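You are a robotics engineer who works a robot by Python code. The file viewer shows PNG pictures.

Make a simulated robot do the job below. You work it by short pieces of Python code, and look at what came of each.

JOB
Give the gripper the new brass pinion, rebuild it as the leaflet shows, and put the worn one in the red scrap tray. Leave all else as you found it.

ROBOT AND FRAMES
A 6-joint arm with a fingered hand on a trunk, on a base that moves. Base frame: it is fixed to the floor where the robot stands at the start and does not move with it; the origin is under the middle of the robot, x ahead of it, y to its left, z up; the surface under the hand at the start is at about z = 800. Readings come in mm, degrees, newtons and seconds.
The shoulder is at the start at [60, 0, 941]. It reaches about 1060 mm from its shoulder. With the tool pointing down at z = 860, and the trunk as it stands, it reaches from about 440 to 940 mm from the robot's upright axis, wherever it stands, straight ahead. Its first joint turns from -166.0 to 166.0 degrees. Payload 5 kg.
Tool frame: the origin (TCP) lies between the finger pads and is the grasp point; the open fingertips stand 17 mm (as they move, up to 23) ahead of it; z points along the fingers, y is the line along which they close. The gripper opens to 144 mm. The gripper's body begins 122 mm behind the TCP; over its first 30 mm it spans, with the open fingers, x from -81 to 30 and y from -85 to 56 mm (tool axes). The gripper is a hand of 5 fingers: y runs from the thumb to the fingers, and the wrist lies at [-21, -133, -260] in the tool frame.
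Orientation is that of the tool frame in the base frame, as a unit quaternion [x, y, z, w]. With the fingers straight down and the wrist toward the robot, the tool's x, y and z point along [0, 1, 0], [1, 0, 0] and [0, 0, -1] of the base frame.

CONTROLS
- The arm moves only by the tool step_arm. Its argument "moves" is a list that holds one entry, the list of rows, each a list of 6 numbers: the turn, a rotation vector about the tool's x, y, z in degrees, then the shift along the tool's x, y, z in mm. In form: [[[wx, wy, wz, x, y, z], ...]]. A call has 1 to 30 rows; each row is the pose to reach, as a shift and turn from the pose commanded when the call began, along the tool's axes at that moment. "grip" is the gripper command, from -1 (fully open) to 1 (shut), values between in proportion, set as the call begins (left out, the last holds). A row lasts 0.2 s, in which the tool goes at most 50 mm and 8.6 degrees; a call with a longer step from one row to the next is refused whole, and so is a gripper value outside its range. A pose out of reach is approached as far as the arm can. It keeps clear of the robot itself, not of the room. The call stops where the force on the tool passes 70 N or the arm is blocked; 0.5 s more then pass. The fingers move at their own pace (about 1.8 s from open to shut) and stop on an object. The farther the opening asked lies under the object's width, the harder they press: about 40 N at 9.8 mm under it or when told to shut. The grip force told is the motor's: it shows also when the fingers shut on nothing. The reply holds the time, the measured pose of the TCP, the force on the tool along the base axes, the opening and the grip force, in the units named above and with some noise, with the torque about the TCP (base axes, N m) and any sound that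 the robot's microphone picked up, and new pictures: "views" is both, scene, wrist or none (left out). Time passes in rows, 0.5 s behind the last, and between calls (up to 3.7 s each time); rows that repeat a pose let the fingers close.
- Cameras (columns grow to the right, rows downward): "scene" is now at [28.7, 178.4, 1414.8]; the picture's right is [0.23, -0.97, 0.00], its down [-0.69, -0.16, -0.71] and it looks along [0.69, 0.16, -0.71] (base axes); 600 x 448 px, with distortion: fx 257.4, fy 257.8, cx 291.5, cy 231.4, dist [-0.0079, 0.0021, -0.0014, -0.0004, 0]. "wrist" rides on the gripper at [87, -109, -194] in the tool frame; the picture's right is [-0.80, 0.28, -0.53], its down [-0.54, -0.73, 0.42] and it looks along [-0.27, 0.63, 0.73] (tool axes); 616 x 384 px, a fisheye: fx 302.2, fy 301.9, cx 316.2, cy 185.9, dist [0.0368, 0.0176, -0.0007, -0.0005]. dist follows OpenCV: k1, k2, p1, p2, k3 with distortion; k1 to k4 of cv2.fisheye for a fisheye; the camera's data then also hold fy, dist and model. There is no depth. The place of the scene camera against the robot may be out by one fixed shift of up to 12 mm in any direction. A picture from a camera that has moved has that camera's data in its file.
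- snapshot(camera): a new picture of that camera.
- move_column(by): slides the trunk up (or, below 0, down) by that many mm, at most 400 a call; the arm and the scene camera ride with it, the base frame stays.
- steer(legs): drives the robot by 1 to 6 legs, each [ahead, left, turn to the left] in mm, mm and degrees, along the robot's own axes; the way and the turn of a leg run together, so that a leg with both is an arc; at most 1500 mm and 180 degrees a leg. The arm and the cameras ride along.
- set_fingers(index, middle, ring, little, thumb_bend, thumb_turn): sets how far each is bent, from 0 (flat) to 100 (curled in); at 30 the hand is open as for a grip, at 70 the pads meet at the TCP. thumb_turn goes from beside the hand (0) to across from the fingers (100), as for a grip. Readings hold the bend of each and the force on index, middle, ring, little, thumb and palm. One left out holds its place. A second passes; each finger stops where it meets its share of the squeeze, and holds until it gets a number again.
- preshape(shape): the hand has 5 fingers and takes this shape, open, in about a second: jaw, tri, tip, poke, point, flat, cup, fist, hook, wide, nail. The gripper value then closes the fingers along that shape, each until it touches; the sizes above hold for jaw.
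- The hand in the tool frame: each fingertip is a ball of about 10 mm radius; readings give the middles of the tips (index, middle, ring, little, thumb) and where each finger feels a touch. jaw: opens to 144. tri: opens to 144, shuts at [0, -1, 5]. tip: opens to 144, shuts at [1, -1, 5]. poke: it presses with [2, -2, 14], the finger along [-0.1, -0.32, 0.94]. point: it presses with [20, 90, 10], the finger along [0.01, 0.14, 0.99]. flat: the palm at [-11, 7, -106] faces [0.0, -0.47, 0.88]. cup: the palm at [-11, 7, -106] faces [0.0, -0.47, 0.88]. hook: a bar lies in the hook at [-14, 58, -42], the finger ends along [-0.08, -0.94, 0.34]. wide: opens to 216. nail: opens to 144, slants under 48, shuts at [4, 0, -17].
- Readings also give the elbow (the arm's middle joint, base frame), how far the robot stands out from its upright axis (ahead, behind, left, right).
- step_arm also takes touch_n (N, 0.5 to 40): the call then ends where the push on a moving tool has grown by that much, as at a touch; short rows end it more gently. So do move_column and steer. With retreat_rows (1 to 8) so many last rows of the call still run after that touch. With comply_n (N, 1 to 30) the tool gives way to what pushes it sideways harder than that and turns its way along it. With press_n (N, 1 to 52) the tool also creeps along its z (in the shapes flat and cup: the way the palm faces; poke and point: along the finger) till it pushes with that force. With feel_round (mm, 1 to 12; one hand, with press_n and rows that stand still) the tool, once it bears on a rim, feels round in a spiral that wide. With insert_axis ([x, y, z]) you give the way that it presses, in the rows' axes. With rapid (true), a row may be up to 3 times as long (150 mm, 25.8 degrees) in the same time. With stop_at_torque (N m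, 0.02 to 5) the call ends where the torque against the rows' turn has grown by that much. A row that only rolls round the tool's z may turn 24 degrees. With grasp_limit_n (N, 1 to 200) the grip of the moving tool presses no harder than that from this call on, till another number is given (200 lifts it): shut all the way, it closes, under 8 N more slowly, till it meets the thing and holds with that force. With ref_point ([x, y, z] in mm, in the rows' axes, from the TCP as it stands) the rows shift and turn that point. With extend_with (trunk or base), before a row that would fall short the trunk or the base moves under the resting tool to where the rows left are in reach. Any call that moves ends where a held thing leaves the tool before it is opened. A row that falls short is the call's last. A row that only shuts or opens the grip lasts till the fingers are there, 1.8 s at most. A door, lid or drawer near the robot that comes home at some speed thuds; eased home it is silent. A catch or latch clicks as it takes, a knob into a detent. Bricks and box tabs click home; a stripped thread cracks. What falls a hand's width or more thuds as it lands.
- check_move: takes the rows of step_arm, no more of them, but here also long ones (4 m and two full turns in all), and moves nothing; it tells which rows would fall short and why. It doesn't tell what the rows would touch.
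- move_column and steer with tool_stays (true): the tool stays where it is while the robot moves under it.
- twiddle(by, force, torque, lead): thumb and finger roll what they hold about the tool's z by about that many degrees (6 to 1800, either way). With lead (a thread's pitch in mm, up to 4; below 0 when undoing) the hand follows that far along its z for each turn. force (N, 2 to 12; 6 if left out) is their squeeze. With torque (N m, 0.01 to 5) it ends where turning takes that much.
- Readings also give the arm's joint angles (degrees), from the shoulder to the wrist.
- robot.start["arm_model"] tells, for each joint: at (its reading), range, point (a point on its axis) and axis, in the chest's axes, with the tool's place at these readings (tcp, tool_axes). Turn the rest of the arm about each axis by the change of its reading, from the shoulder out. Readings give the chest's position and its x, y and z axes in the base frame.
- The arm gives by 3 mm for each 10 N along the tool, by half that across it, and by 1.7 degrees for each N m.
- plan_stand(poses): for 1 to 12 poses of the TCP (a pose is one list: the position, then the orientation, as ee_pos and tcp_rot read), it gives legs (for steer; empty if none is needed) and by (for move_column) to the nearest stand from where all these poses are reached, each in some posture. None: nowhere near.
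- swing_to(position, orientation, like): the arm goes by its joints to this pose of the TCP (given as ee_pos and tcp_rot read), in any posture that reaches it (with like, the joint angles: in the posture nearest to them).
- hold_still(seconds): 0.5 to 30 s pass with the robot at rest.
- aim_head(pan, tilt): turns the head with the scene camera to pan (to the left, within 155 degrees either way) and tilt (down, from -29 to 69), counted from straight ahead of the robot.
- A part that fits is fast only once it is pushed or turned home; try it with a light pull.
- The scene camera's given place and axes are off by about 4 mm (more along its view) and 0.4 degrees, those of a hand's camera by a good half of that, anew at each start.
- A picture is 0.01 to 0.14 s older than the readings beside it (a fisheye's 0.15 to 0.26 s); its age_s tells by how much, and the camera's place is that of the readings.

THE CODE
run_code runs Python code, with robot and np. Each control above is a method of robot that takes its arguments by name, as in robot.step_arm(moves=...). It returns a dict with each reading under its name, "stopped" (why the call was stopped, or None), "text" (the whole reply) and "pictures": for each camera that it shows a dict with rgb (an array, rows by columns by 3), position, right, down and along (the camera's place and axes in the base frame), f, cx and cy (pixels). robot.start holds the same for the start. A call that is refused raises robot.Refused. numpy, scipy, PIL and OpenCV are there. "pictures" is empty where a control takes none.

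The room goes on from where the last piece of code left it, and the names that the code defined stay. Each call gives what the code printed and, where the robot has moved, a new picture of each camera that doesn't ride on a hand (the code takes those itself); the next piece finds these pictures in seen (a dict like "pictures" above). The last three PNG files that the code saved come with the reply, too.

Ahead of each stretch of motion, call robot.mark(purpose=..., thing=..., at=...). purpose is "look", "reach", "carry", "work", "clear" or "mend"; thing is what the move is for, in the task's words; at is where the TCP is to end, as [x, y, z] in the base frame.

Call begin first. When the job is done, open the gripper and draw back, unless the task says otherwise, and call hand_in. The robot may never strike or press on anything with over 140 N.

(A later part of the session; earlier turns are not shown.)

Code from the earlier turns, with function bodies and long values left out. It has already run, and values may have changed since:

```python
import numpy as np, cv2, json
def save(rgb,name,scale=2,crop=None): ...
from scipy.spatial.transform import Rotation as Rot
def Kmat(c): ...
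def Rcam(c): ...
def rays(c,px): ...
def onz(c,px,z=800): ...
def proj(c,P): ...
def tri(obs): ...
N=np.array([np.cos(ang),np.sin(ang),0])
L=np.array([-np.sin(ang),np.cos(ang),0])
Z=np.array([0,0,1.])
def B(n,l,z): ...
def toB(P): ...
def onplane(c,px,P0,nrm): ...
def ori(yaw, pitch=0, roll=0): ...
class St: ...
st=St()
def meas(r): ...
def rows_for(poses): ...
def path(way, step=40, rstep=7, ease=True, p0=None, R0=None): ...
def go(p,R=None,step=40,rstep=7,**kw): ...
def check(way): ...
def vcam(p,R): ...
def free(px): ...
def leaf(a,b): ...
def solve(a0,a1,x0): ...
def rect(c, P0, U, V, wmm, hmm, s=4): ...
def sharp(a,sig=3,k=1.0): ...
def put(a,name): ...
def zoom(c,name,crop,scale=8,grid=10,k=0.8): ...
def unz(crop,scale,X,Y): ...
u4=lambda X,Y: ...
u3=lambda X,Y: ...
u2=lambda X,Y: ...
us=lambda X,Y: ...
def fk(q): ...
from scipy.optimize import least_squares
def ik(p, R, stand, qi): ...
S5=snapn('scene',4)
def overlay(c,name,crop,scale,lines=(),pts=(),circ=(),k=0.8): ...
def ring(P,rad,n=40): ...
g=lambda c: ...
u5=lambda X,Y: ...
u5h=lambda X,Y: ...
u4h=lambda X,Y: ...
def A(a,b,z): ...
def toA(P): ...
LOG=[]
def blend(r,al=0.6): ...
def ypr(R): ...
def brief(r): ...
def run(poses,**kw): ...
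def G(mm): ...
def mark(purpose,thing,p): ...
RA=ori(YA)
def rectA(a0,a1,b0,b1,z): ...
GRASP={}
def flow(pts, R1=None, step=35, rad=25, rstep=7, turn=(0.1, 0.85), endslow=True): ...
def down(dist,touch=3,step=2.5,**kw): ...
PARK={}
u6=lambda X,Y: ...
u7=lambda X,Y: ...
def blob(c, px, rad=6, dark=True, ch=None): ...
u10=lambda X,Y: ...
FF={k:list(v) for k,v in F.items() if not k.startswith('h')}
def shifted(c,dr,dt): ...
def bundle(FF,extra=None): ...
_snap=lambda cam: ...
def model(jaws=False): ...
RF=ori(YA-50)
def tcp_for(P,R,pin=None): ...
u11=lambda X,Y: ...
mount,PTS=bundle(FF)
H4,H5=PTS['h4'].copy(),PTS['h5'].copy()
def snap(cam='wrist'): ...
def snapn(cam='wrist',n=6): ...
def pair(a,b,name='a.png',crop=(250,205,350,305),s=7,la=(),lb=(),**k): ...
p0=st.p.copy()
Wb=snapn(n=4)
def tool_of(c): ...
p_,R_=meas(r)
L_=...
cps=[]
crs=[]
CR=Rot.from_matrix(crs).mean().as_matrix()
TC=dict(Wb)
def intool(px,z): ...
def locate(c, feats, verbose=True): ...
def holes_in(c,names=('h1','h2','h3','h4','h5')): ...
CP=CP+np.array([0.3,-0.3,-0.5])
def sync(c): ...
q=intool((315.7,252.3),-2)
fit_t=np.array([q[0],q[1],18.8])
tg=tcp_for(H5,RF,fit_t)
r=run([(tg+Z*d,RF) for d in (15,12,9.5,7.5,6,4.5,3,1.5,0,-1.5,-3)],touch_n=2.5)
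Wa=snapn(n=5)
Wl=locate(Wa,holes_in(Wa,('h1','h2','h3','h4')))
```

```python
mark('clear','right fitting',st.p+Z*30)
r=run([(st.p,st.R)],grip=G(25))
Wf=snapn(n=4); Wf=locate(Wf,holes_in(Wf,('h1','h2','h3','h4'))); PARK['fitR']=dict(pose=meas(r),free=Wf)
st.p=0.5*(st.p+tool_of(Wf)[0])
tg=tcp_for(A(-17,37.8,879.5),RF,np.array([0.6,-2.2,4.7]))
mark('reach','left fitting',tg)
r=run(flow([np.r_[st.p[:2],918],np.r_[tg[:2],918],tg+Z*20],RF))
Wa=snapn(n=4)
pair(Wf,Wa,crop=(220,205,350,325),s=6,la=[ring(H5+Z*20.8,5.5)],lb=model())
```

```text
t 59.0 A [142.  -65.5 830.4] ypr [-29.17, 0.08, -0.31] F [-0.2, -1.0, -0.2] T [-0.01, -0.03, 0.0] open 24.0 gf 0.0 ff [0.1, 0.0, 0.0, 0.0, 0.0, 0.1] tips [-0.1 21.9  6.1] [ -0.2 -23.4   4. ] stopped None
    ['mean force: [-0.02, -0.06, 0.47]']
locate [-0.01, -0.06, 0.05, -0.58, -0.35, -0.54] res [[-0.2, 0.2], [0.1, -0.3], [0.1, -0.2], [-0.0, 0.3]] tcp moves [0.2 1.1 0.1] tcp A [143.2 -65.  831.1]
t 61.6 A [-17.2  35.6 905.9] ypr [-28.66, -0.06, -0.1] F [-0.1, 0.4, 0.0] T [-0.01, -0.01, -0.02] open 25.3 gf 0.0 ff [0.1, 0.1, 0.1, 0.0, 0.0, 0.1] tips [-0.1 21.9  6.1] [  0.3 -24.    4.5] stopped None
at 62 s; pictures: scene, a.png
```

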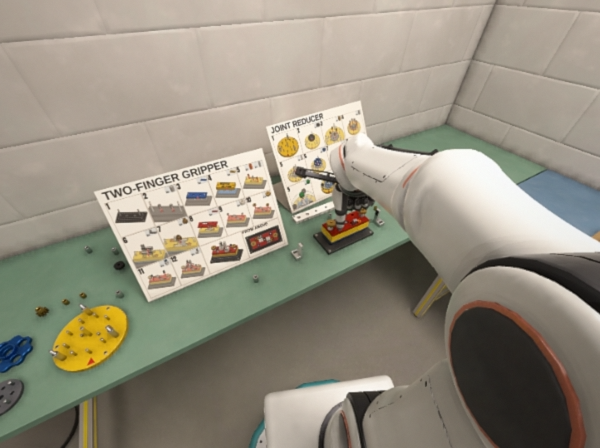

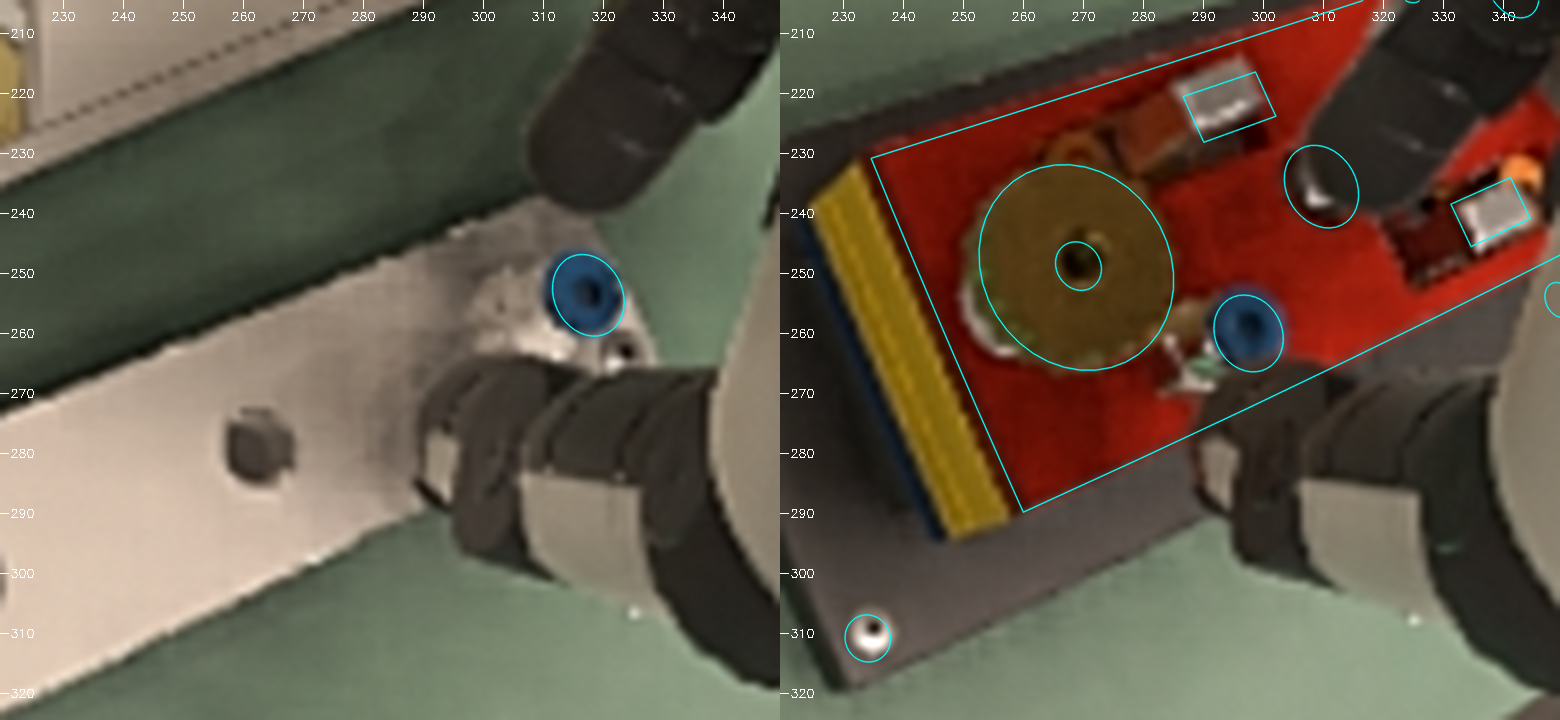

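```python
st.p=0.5*(st.p+tool_of(Wa)[0])
r=go(tg,RF,step=9)
pre=snapn(n=4)
r=run([(st.p,st.R)],grip=1,grasp_limit_n=9)
Wa=snapn(n=4); GRASP['fitL']=dict(pose=meas(r),img=Wa,pre=pre,r=r)
mark('carry','left fitting',tcp_for(H4+Z*15,RF))
p0=st.p.copy()
r=run([(p0+Z*d,st.R) for d in (1.5,3.5,6,9,13,18,24)],touch_n=12)
Wb=snapn(n=4); pair(Wa,Wb)
```

```text
t 62.7 A [-18.1  35.  883.4] ypr [-29.33, -0.08, 0.31] F [0.1, -0.3, -0.6] T [0.01, 0.0, 0.01] open 25.3 gf 0.1 ff [0.0, 0.1, 0.0, 0.1, 0.0, 0.1] tips [-0.1 21.9  6.1] [  0.3 -24.    4.5] stopped None
t 64.6 A [-18.4  35.1 883.3] ypr [-29.33, -0.08, 0.31] F [-1.7, 0.5, -0.3] T [0.01, -0.01, -0.02] open 7.5 gf 8.9 ff [7.7, 0.0, 0.0, 0.0, 9.0, 0.1] tips [ 2.2 10.4  5.3] [  0.1 -18.5   4. ] stopped None
    ['mean force: [-0.44, -0.02, 0.16]', 'touch: [[2.1, 2.7, 5.9], -, -, -, [1.8, -10.0, 4.7]]']
t 66.5 A [-19.4  33.2 908.1] ypr [-29.23, -0.14, 0.21] F [-0.6, -0.5, -0.2] T [0.01, -0.02, 0.04] open 7.6 gf 8.6 ff [9.0, 0.0, 0.0, 0.1, 9.0, 0.0] tips [ 2.2 10.4  5.3] [  0.1 -18.5   4. ] stopped None
    ['touch: [[2.2, 3.1, 4.7], -, -, -, [-0.9, -8.2, 4.3]]', 'heard: pop']
at 67 s; pictures: scene, a.png
```

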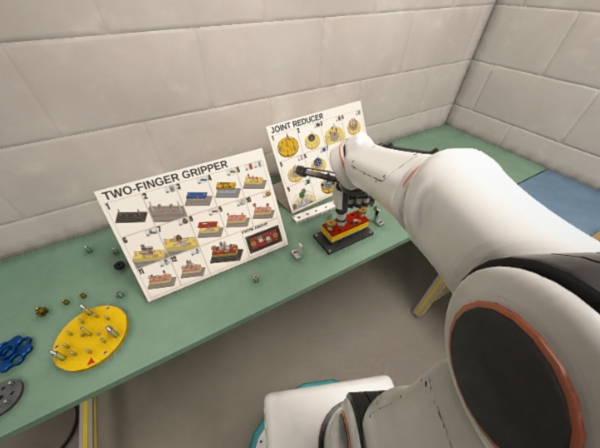

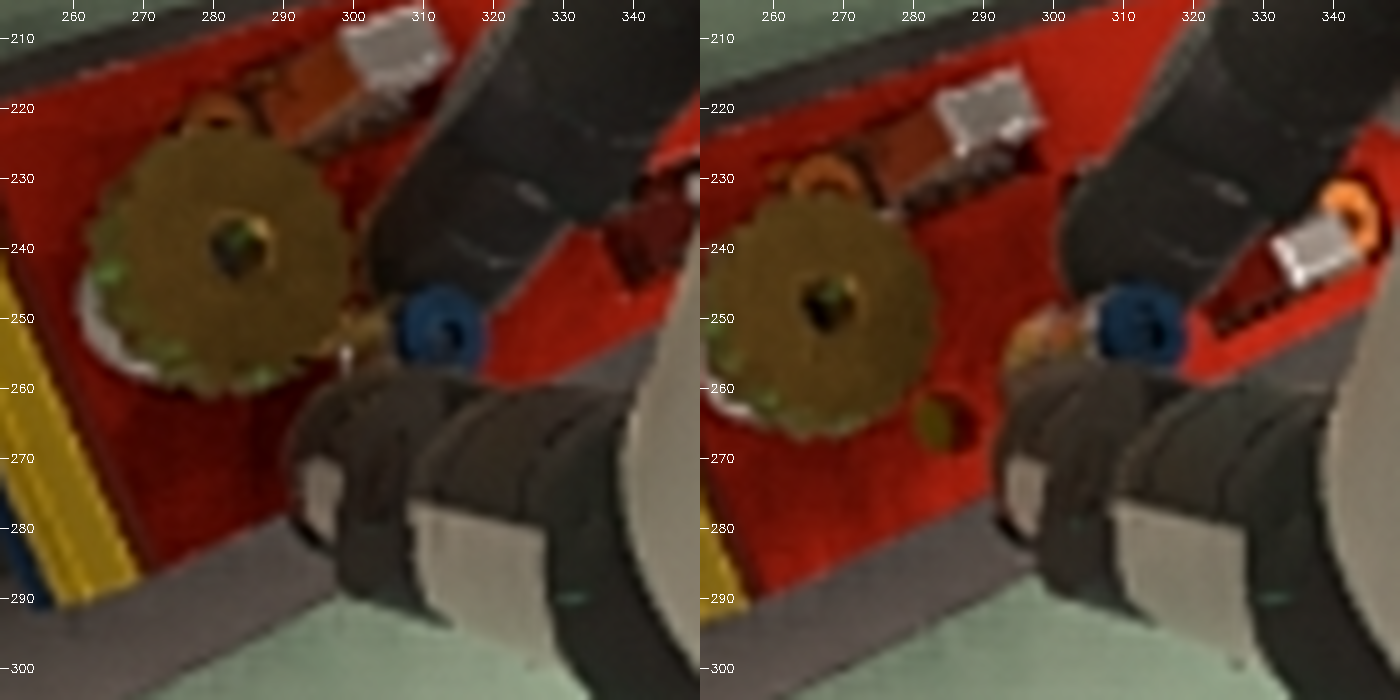

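```python
HELD={'fitL':Wb}
q=intool((312.3,251.4),-1.3); print(q)
fit_t=np.array([q[0],q[1],19.5])
tg=tcp_for(H4,RF,fit_t); print(toA(tg))
r=run(flow([st.p+Z*14,np.r_[tg[:2],915],tg+Z*16],RF))
Wa=snapn(n=5); Wl=locate(Wa,holes_in(Wa,('h1','h2','h3')))
p_,R_=tool_of(Wl)
overlay(Wl,'a.png',(220,200,350,310),9,[ring(H5+Z*20.8,5.5),ring(H4,4.5),ring(p_+R_@(fit_t+[0,0,6]),3.5),ring(p_+R_@fit_t,6.8),ring(p_+R_@(fit_t-[0,0,20.8]),5.5)])
```

```text
[ 1.9 -2.3 -1.3]
[139.5 -26.1 832.4]
t 68.7 A [141.7 -24.5 849.9] ypr [-29.23, -0.08, 0.31] F [0.4, -0.3, 0.4] T [-0.01, 0.02, -0.01] open 7.6 gf 9.3 ff [8.7, 0.1, 0.1, 0.0, 8.8, 0.1] tips [ 2.2 10.4  5.3] [  0.8 -18.4   4. ] stopped None
    ['touch: [[3.0, 2.4, 4.8], -, -, -, [2.4, -8.7, 4.9]]']
locate [0.05, -0.0, 0.02, -0.04, -0.83, -0.87] res [[-0.4, 0.0], [-0.0, 0.1], [0.4, -0.3]] tcp moves [0.6 0.6 1. ] tcp A [141.7 -24.6 849.4]
at 69 s; pictures: scene, a.png
```

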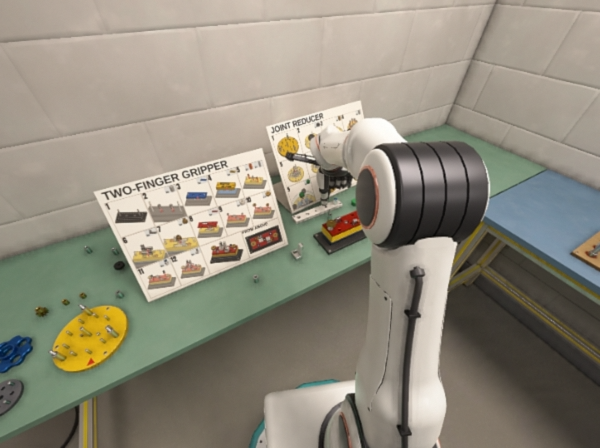

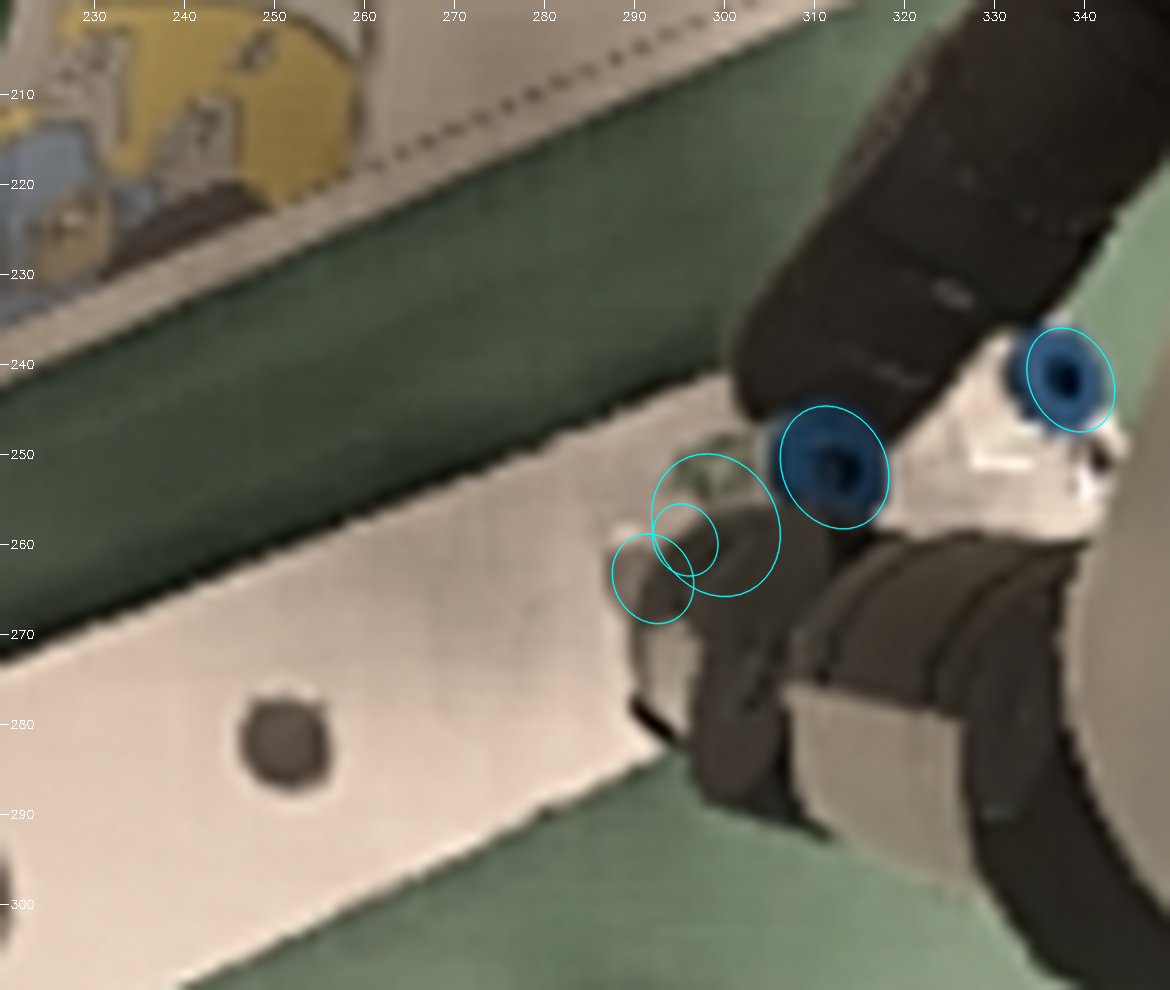

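```python
sync(Wl)
tg=tcp_for(H4,RF,fit_t-[0.5,0,0])
r=run([(tg+Z*d,RF) for d in (15,12,9.5,7.5,6,4.5,3,1.5,0,-1.5,-3)],touch_n=2.5)
Wa=snapn(n=5); Wl=locate(Wa,holes_in(Wa,('h1','h2','h3')))
overlay(Wl,'a.png',(220,200,350,310),9,[ring(H4+Z*20.8,5.5)])
```

```text
t 71.6 A [139.7 -26.8 831.1] ypr [-28.66, -0.02, -0.26] F [0.4, 0.1, 0.9] T [-0.02, -0.01, 0.0] open 7.2 gf 8.8 ff [9.2, 0.1, 0.0, 0.0, 9.1, 0.0] tips [ 2.2 10.4  5.3] [ -0.1 -17.8   3.9] stopped stopped in row 11: the force on the tool changed by as much as was asked; the commanded pose now lies on the row's line, as far along as the tool got
    ['touch: [[3.2, 3.1, 5.4], -, -, -, [0.9, -8.7, 4.4]]', "stopped in row 11: the force on the tool changed by as much as was asked; the commanded pose now lies on the row's line, as far along as the tool got"]
locate [0.04, -0.06, 0.04, -0.78, -0.7, -0.42] res [[-0.1, 0.0], [-0.1, 0.0], [0.1, -0.1]] tcp moves [0.8 1.2 0.1] tcp A [140.5 -26.4 830.9]
at 72 s; pictures: scene, a.png
```

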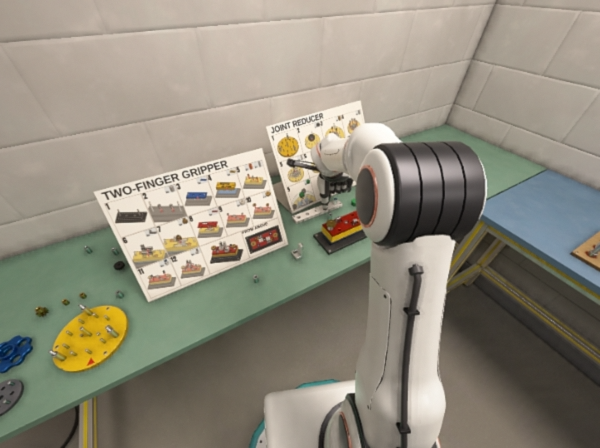

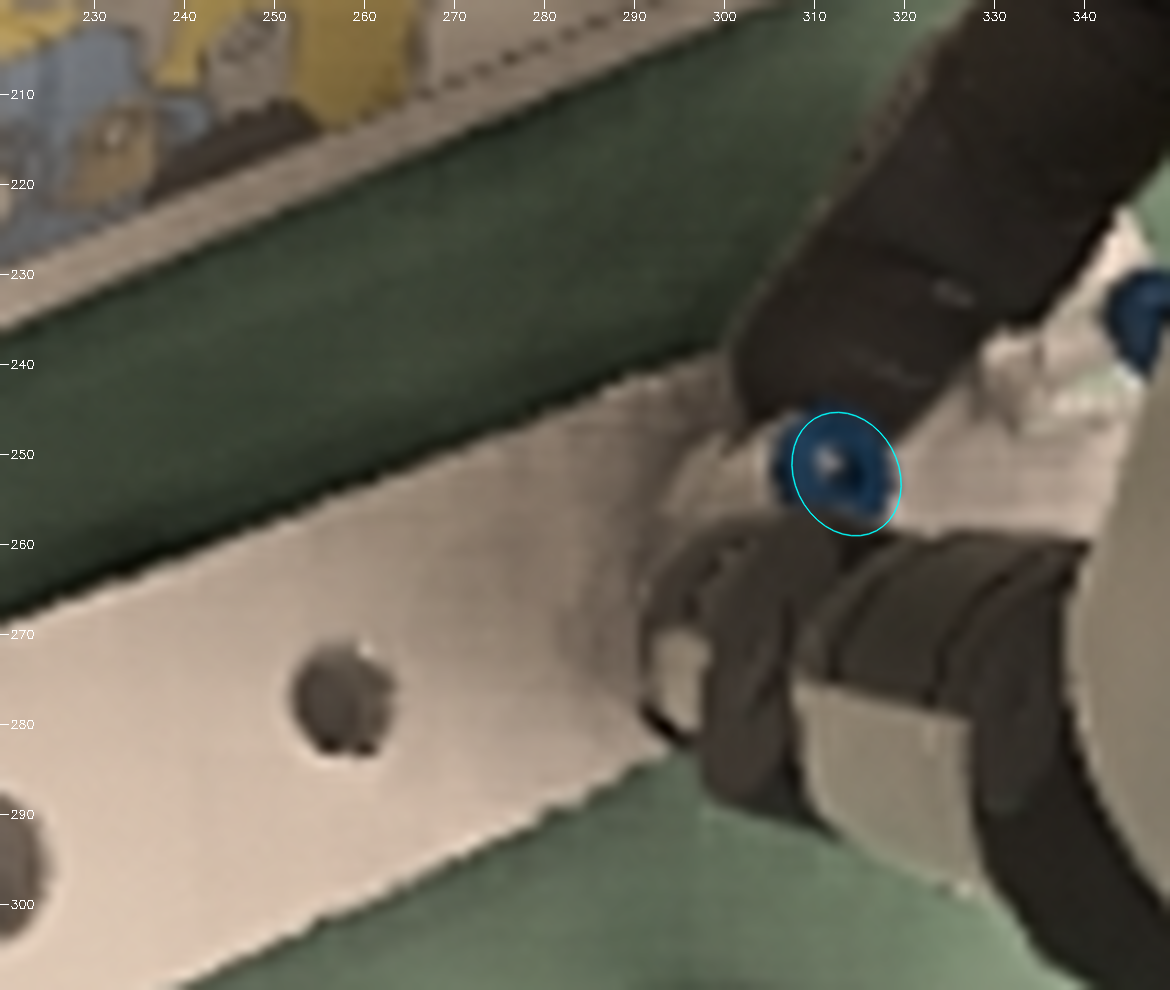

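```python
mark('clear','left fitting',st.p+Z*30)
r=run([(st.p,st.R)],grip=G(25))
Wf=snapn(n=4); Wf=locate(Wf,holes_in(Wf,('h1','h2','h3'))); PARK['fitL']=dict(pose=meas(r),free=Wf)
tg=tcp_for(A(0,-59.8,883.7),RA,np.array([0.8,-1.5,4.7]))
mark('reach','right thumb nut',tg)
r=run(flow([np.r_[st.p[:2],925],np.r_[tg[:2],925],tg+Z*20],RA,turn=(0.2,0.85)),grip=G(42))
Wa=snapn(n=4)
pair(Wf,Wa,crop=(220,205,350,325),s=6,la=[ring(H4+Z*20.8,5.5)],lb=model())
```

```text
t 72.9 A [139.6 -26.9 830.8] ypr [-28.66, 0.08, -0.31] F [-0.1, 0.0, -0.1] T [0.03, 0.0, -0.01] open 23.4 gf 0.1 ff [0.0, 0.1, 0.0, 0.0, 0.0, 0.0] tips [-0.3 22.7  6.6] [ -0.8 -23.7   5.2] stopped None
    ['mean force: [-0.11, 0.23, 0.45]']
locate [0.05, -0.06, 0.03, -0.77, -0.8, -0.61] res [[-0.1, 0.1], [-0.2, 0.1], [0.2, -0.2]] tcp moves [0.8 1.3 0.3] tcp A [140.5 -26.3 830.7]
t 76.0 A [  1.9 -59.4 908.1] ypr [20.46, -0.16, 0.03] F [0.0, 0.1, -0.5] T [0.01, 0.01, 0.0] open 38.7 gf 0.1 ff [0.0, 0.1, 0.0, 0.1, 0.0, 0.0] tips [-0.3 30.5  6.4] [ -0.3 -32.2   4.8] stopped None
at 76 s; pictures: scene, a.png
```

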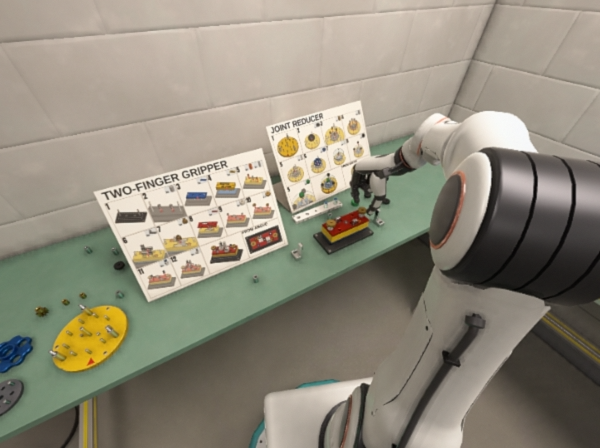

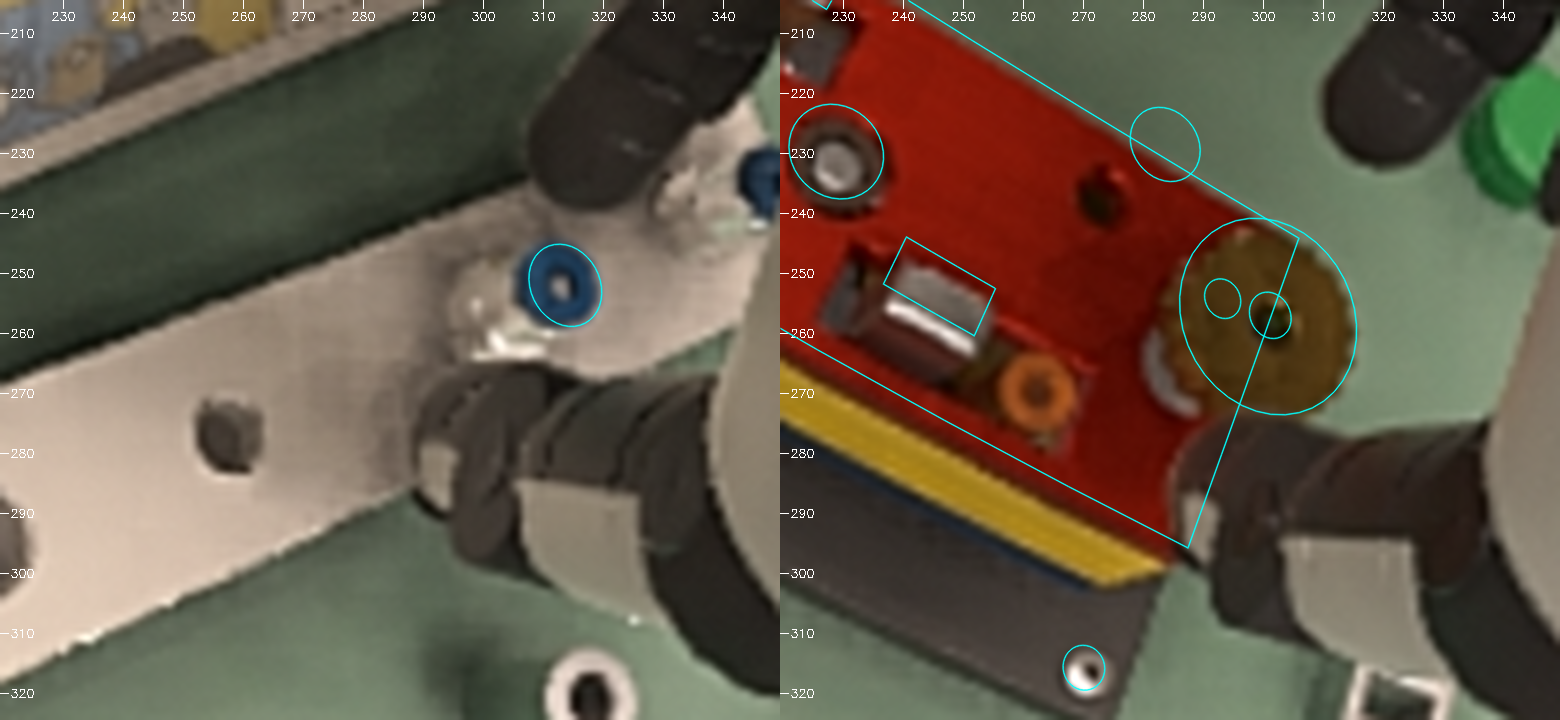

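```python
Pn=onz(Wa,(301.1,258.0),888.6); print(toA(Pn))
sync(Wa); print(toA(st.p),ypr(st.R))
tg=tcp_for(Pn-Z*5,RA,np.array([0.8,-1.5,4.7]))
r=go(tg,RA,step=9)
pre=snapn(n=4)
r=run([(st.p,st.R)],grip=1,grasp_limit_n=10)
Wa=snapn(n=4); GRASP['nutR']=dict(pose=meas(r),img=Wa,pre=pre,r=r)
mark('work','right thumb nut',st.p+Z*20)
p0=st.p.copy()
r=run([(p0+Z*d,st.R) for d in (1,2,3,4,5.5)],touch_n=7)
Wb=snapn(n=4); pair(Wa,Wb)
```

```text
[ -0.8 -60.2 888.6]
[  1.9 -61.3 905.9] [20.5 -0.   0. ]
t 76.9 A [  0.3 -57.7 890.2] ypr [20.78, 0.03, 0.16] F [0.4, -0.3, 0.3] T [-0.03, 0.01, 0.01] open 38.7 gf 0.1 ff [0.0, 0.1, 0.1, 0.0, 0.1, 0.1] tips [-0.3 30.5  6.4] [ -0.3 -32.2   4.8] stopped None
t 78.4 A [ -0.4 -58.  890.1] ypr [20.78, -0.07, 0.09] F [1.0, -0.6, 1.2] T [0.0, 0.01, -0.04] open 20.2 gf 9.7 ff [9.7, 0.0, 0.1, 0.1, 9.8, 0.0] tips [ 0.9 19.1  5.6] [  0.5 -22.6   4.2] stopped None
    ['mean force: [-0.14, -0.26, 0.18]', 'touch: [[1.4, 12.2, 6.2], -, -, -, [-0.1, -14.0, 4.0]]']
t 79.9 A [ -1.3 -60.1 891.7] ypr [20.78, -0.07, 0.09] F [-0.3, 0.6, -1.1] T [0.04, -0.01, -0.01] open 20.0 gf 10.1 ff [9.2, 0.0, 0.0, 0.0, 9.6, 0.0] tips [ 0.7 20.2  6.3] [  0.5 -22.6   4.2] stopped stopped in row 5: the force on the tool changed by as much as was asked; the commanded pose now lies on the row's line, as far along as the tool got
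    ['touch: [[0.5, 11.5, 5.8], -, -, -, [-0.2, -14.1, 3.9]]', "stopped in row 5: the force on the tool changed by as much as was asked; the commanded pose now lies on the row's line, as far along as the tool got"]
at 80 s; pictures: scene, a.png
```

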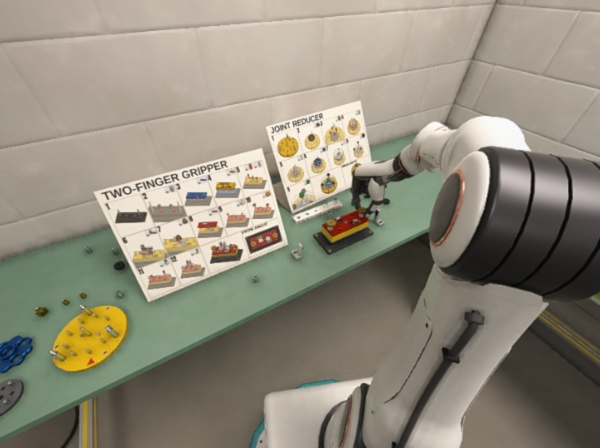

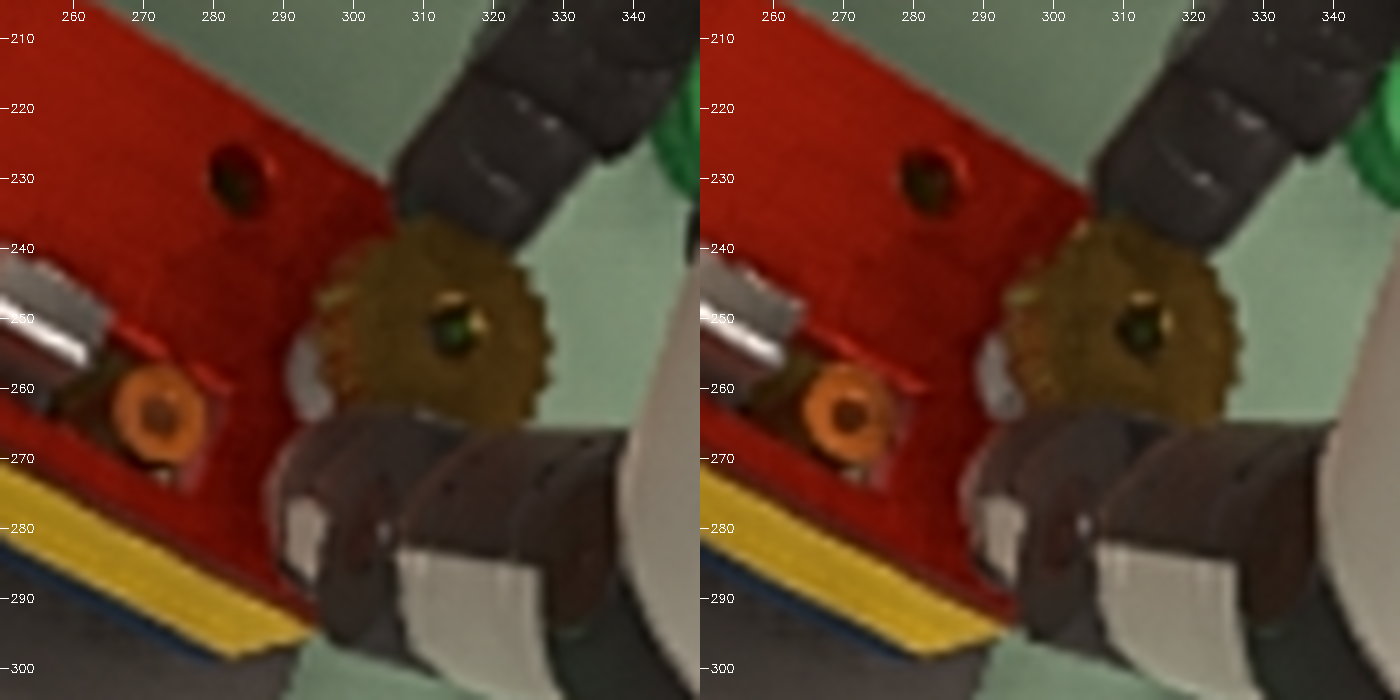

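```python
def after(r):
    st.last=r; LOG.append(r); st.p,st.R=meas(r); brief(r); return r
r=after(robot.twiddle(by=-360,force=8,lead=-1))
Wc=snapn(n=4); pair(Wb,Wc)
```

```text
t 142.9 A [ -0.9 -60.3 895.5] ypr [80.94, -0.8, -0.06] F [0.5, 0.5, 0.4] T [-0.02, 0.01, -0.01] open 26.7 gf 0.0 ff [0.0, 0.0, 0.1, 0.0, 0.0, 0.1] tips [ 1.1 25.2  5.2] [  0.  -25.2   4.3] stopped None
    ['mean force: [-0.12, 0.04, -0.36]', 'fingers rolled: -360.0', 'strokes: 6']
at 143 s; pictures: scene, a.png
```

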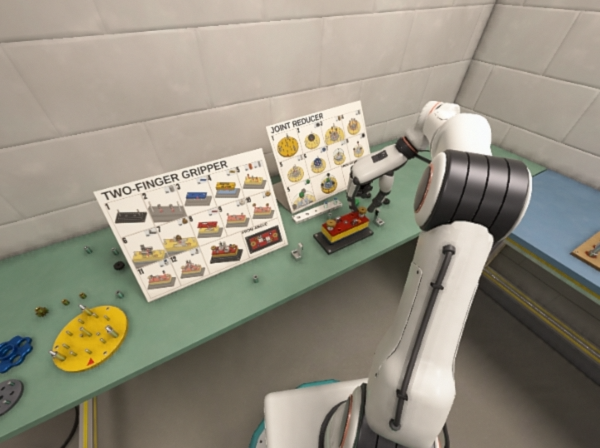

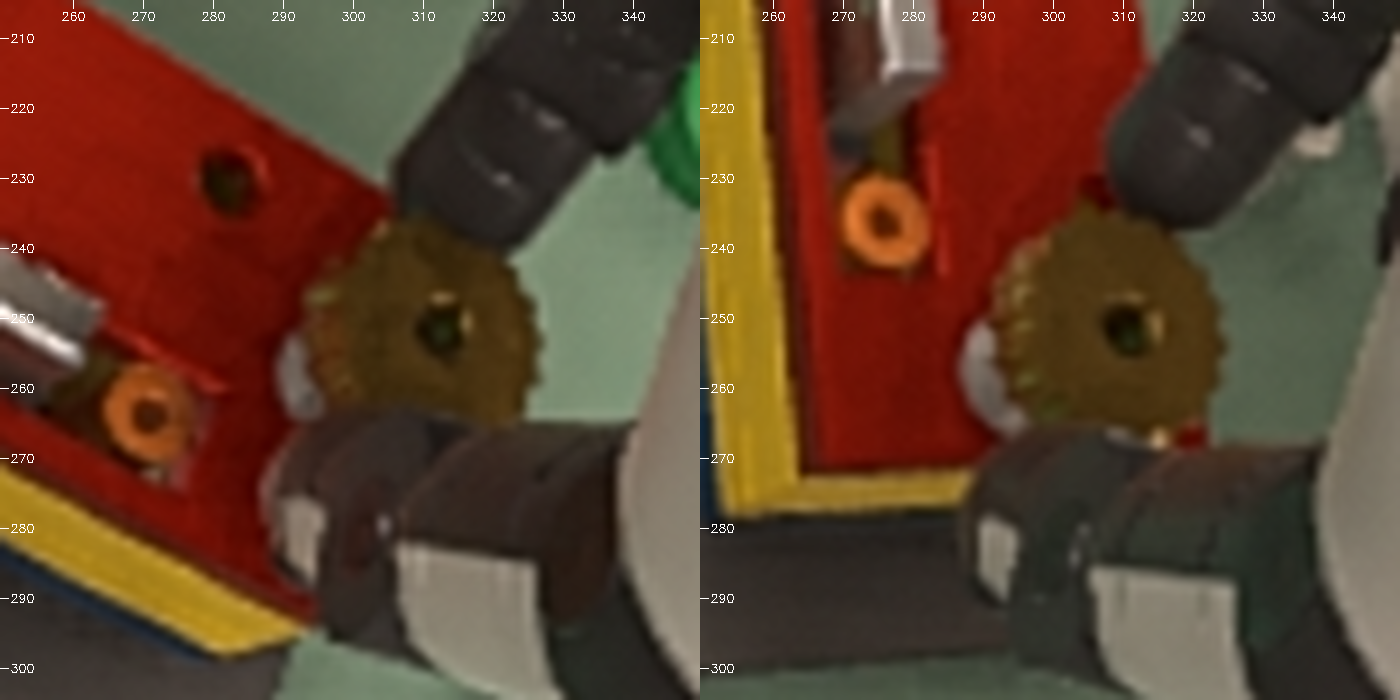

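```python
print(r['text'])
Wc=snapn(n=10)
overlay(Wc,'a.png',(170,100,350,330),5.5,model())
S=snapn('scene',8); zoom(S,'b.png',(315,185,390,250),12)
```

```text
time_s: 142.9
ee_pos: [645.7, -314.8, 895.5]
tcp_rot: [0.079, 0.997, 0.0, 0.007]
contact_force: [0.5, 0.5, 0.4]
mean force: [-0.12, 0.04, -0.36]
torque: [-0.02, 0.01, -0.01]
opening: 26.7
grip_force: 0.0
shape: tip
bend: [61.0, 93.0, 95.0, 96.0, 63.0, 100.0]
finger forces: [0.0, 0.0, 0.1, 0.0, 0.0, 0.1]
fingertips: [[1.1, 25.2, 5.2], [-12.0, -6.4, -66.8], [-35.3, -9.4, -78.5], [-51.7, -11.7, -87.8], [0.0, -25.2, 4.3]]
joint angles: [28.3, 31.3, 0.0, 73.3, 0.4, 108.0, -149.4]
elbow: [284.4, -253.1, 1222.0]
trunk travel left (down, up): [-350.0, 240.0]
robot x, y, heading: [29.8, -148.2, -0.3]
stands out: [705.0, 319.0, 319.0, 363.0]
chest position: [33.6, -149.9, 941.1]
chest axes: [[1.0, -0.0059, -0.0012], [0.0059, 1.0, 0.0003], [0.0012, -0.0003, 1.0]]
head pan, tilt: [-8.0, 45.0]
fingers rolled: -360.0
strokes: 6
at 143 s; pictures: a.png, b.png
```

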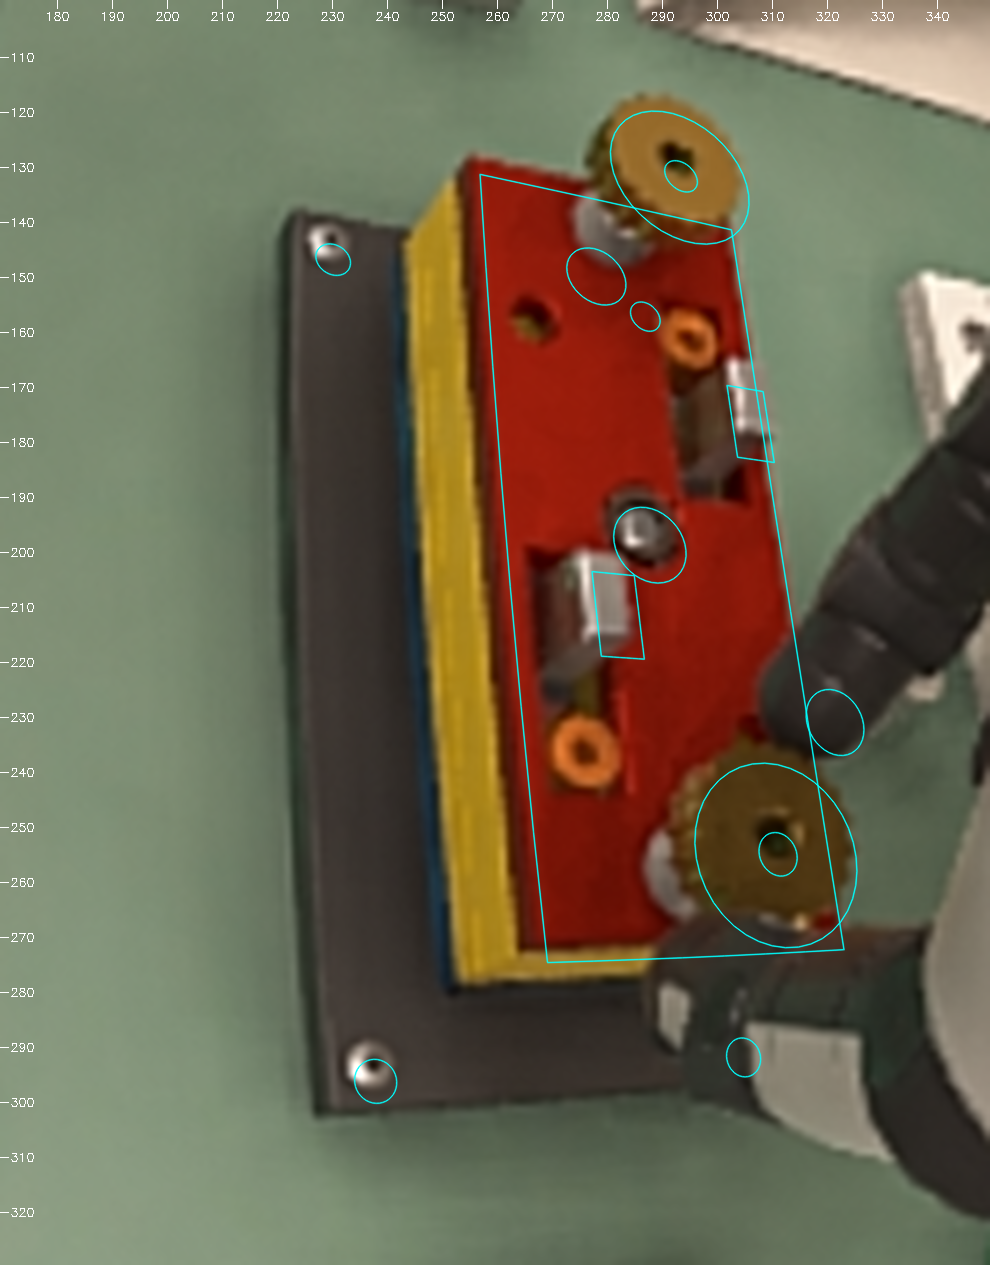

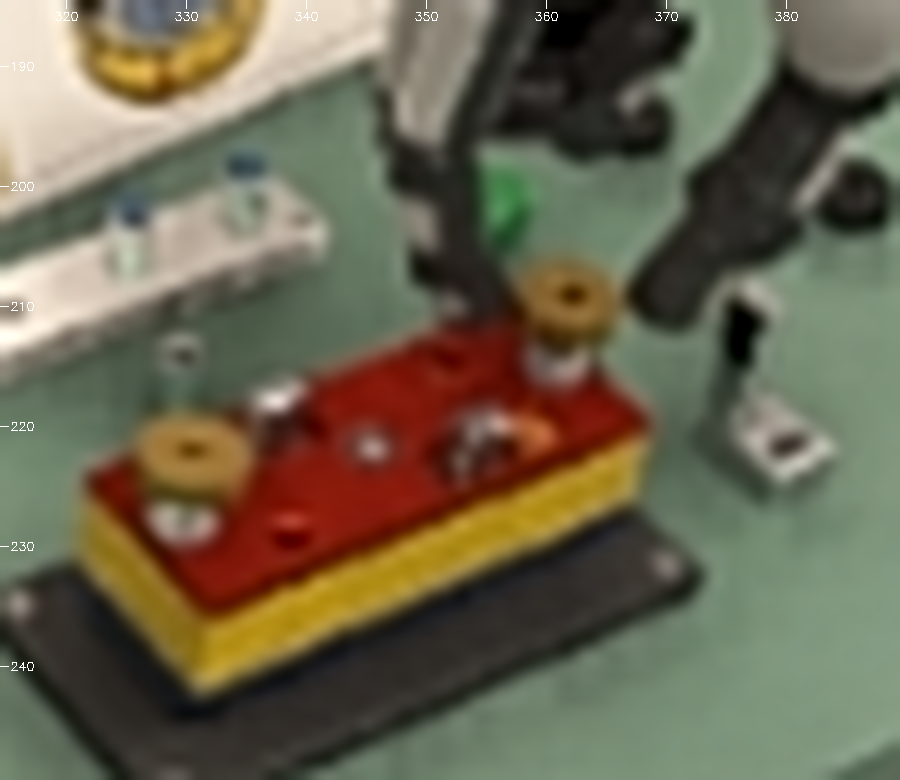

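```python
W12=Wc['raw']; u12=lambda X,Y:(W12,unz((170,100),5.5,X,Y))
for nm,xy in dict(scrFL=(328,243),scrFR=(372,1064),covFL=(470,156),covFR=(521,950),pin=(641,527)).items(): FF[nm].append(u12(*xy))
FF['nutL'].append((W12,blob(W12,u12(678,157)[1],6)[0]))
for nm,xy in dict(bufL=(690,338),bufR=(586,750)).items(): FF[nm].append((W12,blob(W12,u12(*xy)[1],4)[0]))
old_mount=mount.copy()
mount2,PTS2=bundle(FF)
for k in ('nutL','nutR','pin','scrFL','scrFR','h4','h5'): print(k,toA(PTS2[k]))
c=shifted(W12,mount2[:3],mount2[3:])
c=locate(c,[(PTS2[k],FF[k][-1][1]) for k in ('scrFL','scrFR','covFL','covFR','pin','nutL','bufL','bufR')])
for dz in (0,1,2,3): print(dz,proj(c,PTS2['nutR']+Z*dz))
print(blob(W12,(310.3,251.7),6)[0])
def knurl(c,P,name):
    a=rect(c,P+20*N+20*L,-L,-N,40,40,14); return sharp(a,10,1)
put(np.hstack([knurl(GRASP['nutR']['pre'],PTS['nutR'],''),knurl(c,PTS2['nutR'],'')])*1.8,'a.png')
```

```text
mount [ 0.16 -0.01 -0.05 -1.97  1.16 -1.17] +- [0.13 0.11 0.13 1.2  0.87 1.31] rms 0.6958788892318178
[ 0.03 -0.04 -0.1   0.03 -0.14  0.24]
[ 0.04 -0.1   0.07 -0.32 -0.22  0.12]
[-0.03  0.09 -0.05  0.36  0.03 -0.13]
[-0.08  0.07 -0.09  0.25  0.04 -0.17]
[ 0.03 -0.05  0.07 -0.67  0.48 -0.72]
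[ 0.06  0.06  0.06 -0.21 -0.13 -0.07]
[-0.01 -0.05  0.07 -0.06 -0.37  0.21]
[ 0.1   0.03 -0.    0.32 -0.16  0.09]
[-0.13 -0.01 -0.04  0.12  0.63  0.24]
nutL [ -1.6  60.1 888.4]
nutR [ -1.1 -59.6 887.8]
pin [ -1.6   0.7 862.8]
scrFL [-38.7  82.2 812.2]
scrFR [-38.1 -81.4 812. ]
h4 [138.1 -22.9 812.1]
h5 [138.4 -64.7 811.9]
locate [-0.1, -0.04, -0.04, 0.21, 0.84, 0.45] res [[-0.1, 0.0], [-0.5, -0.1], [0.1, 0.1], [2.5, -0.1], [-0.1, -0.0], [-0.2, 0.3], [0.2, -0.2], [-0.1, 0.1]] tcp moves [ 0.8 -0.8 -0.7] tcp A [ -1.5 -60.6 895.2]
0 [[309.5 251.6]]
1 [[310.2 251.3]]
2 [[310.9 251. ]]
3 [[311.5 250.6]]
[310.1 251.8]
at 143 s; pictures: a.png
```

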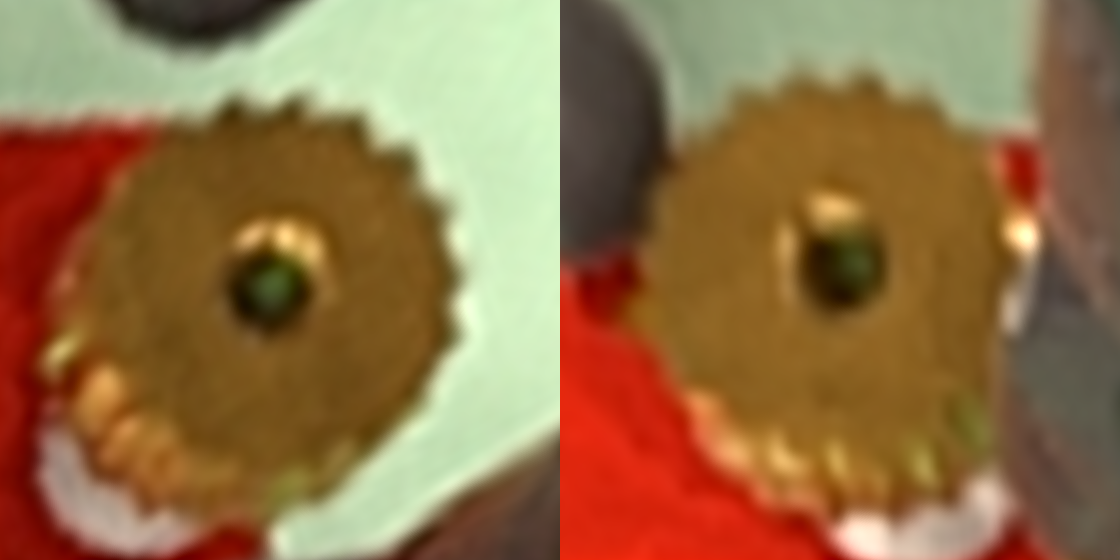

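```python
def brass_c(c,px,rad=6):
    im=np.asarray(c['rgb'],float); x0,y0=int(round(px[0])),int(round(px[1])); yy,xx=np.mgrid[y0-rad:y0+rad+1,x0-rad:x0+rad+1]; v=im[yy,xx]
    # brass: red above blue, and green well above blue
    s=np.minimum(v[...,0]-v[...,2],(v[...,1]-v[...,2])*1.6); wv=np.clip((s-25)/45,0,1)*(np.hypot(xx-px[0],yy-px[1])<rad)
    return np.array([(wv*xx).sum(),(wv*yy).sum()])/wv.sum(),wv.sum()
Sn=snapn('scene',12)
with np.printoptions(precision=2):
    for c in (S5,Sn):
        a,wa=brass_c(c,(330.6,222.5)); b,wb=brass_c(c,(362,209.7)); print(a,b,b-a,wa,wb, proj(c,PTS['nutR'])-proj(c,PTS['nutL']))
    print(proj(Sn,PTS['nutR']+Z)-proj(Sn,PTS['nutR']))
a=np.hstack([zoom(S5,None,(350,200,374,222),28,0),zoom(Sn,None,(350,200,374,222),28,0)]); b=np.hstack([zoom(S5,None,(319,213,343,235),28,0),zoom(Sn,None,(319,213,343,235),28,0)])
put(np.vstack([a,b]),'a.png')
```

```text
[330.65 222.86] [361.7  210.09] [ 31.06 -12.78] 70.06222222222223 50.263333333333335 [[ 30.98 -12.68]]
[330.62 222.91] [361.97 209.78] [ 31.35 -13.14] 69.6037037037037 45.85592592592593 [[ 31.02 -12.71]]
[[ 0.06 -0.24]]
at 143 s; pictures: a.png
```

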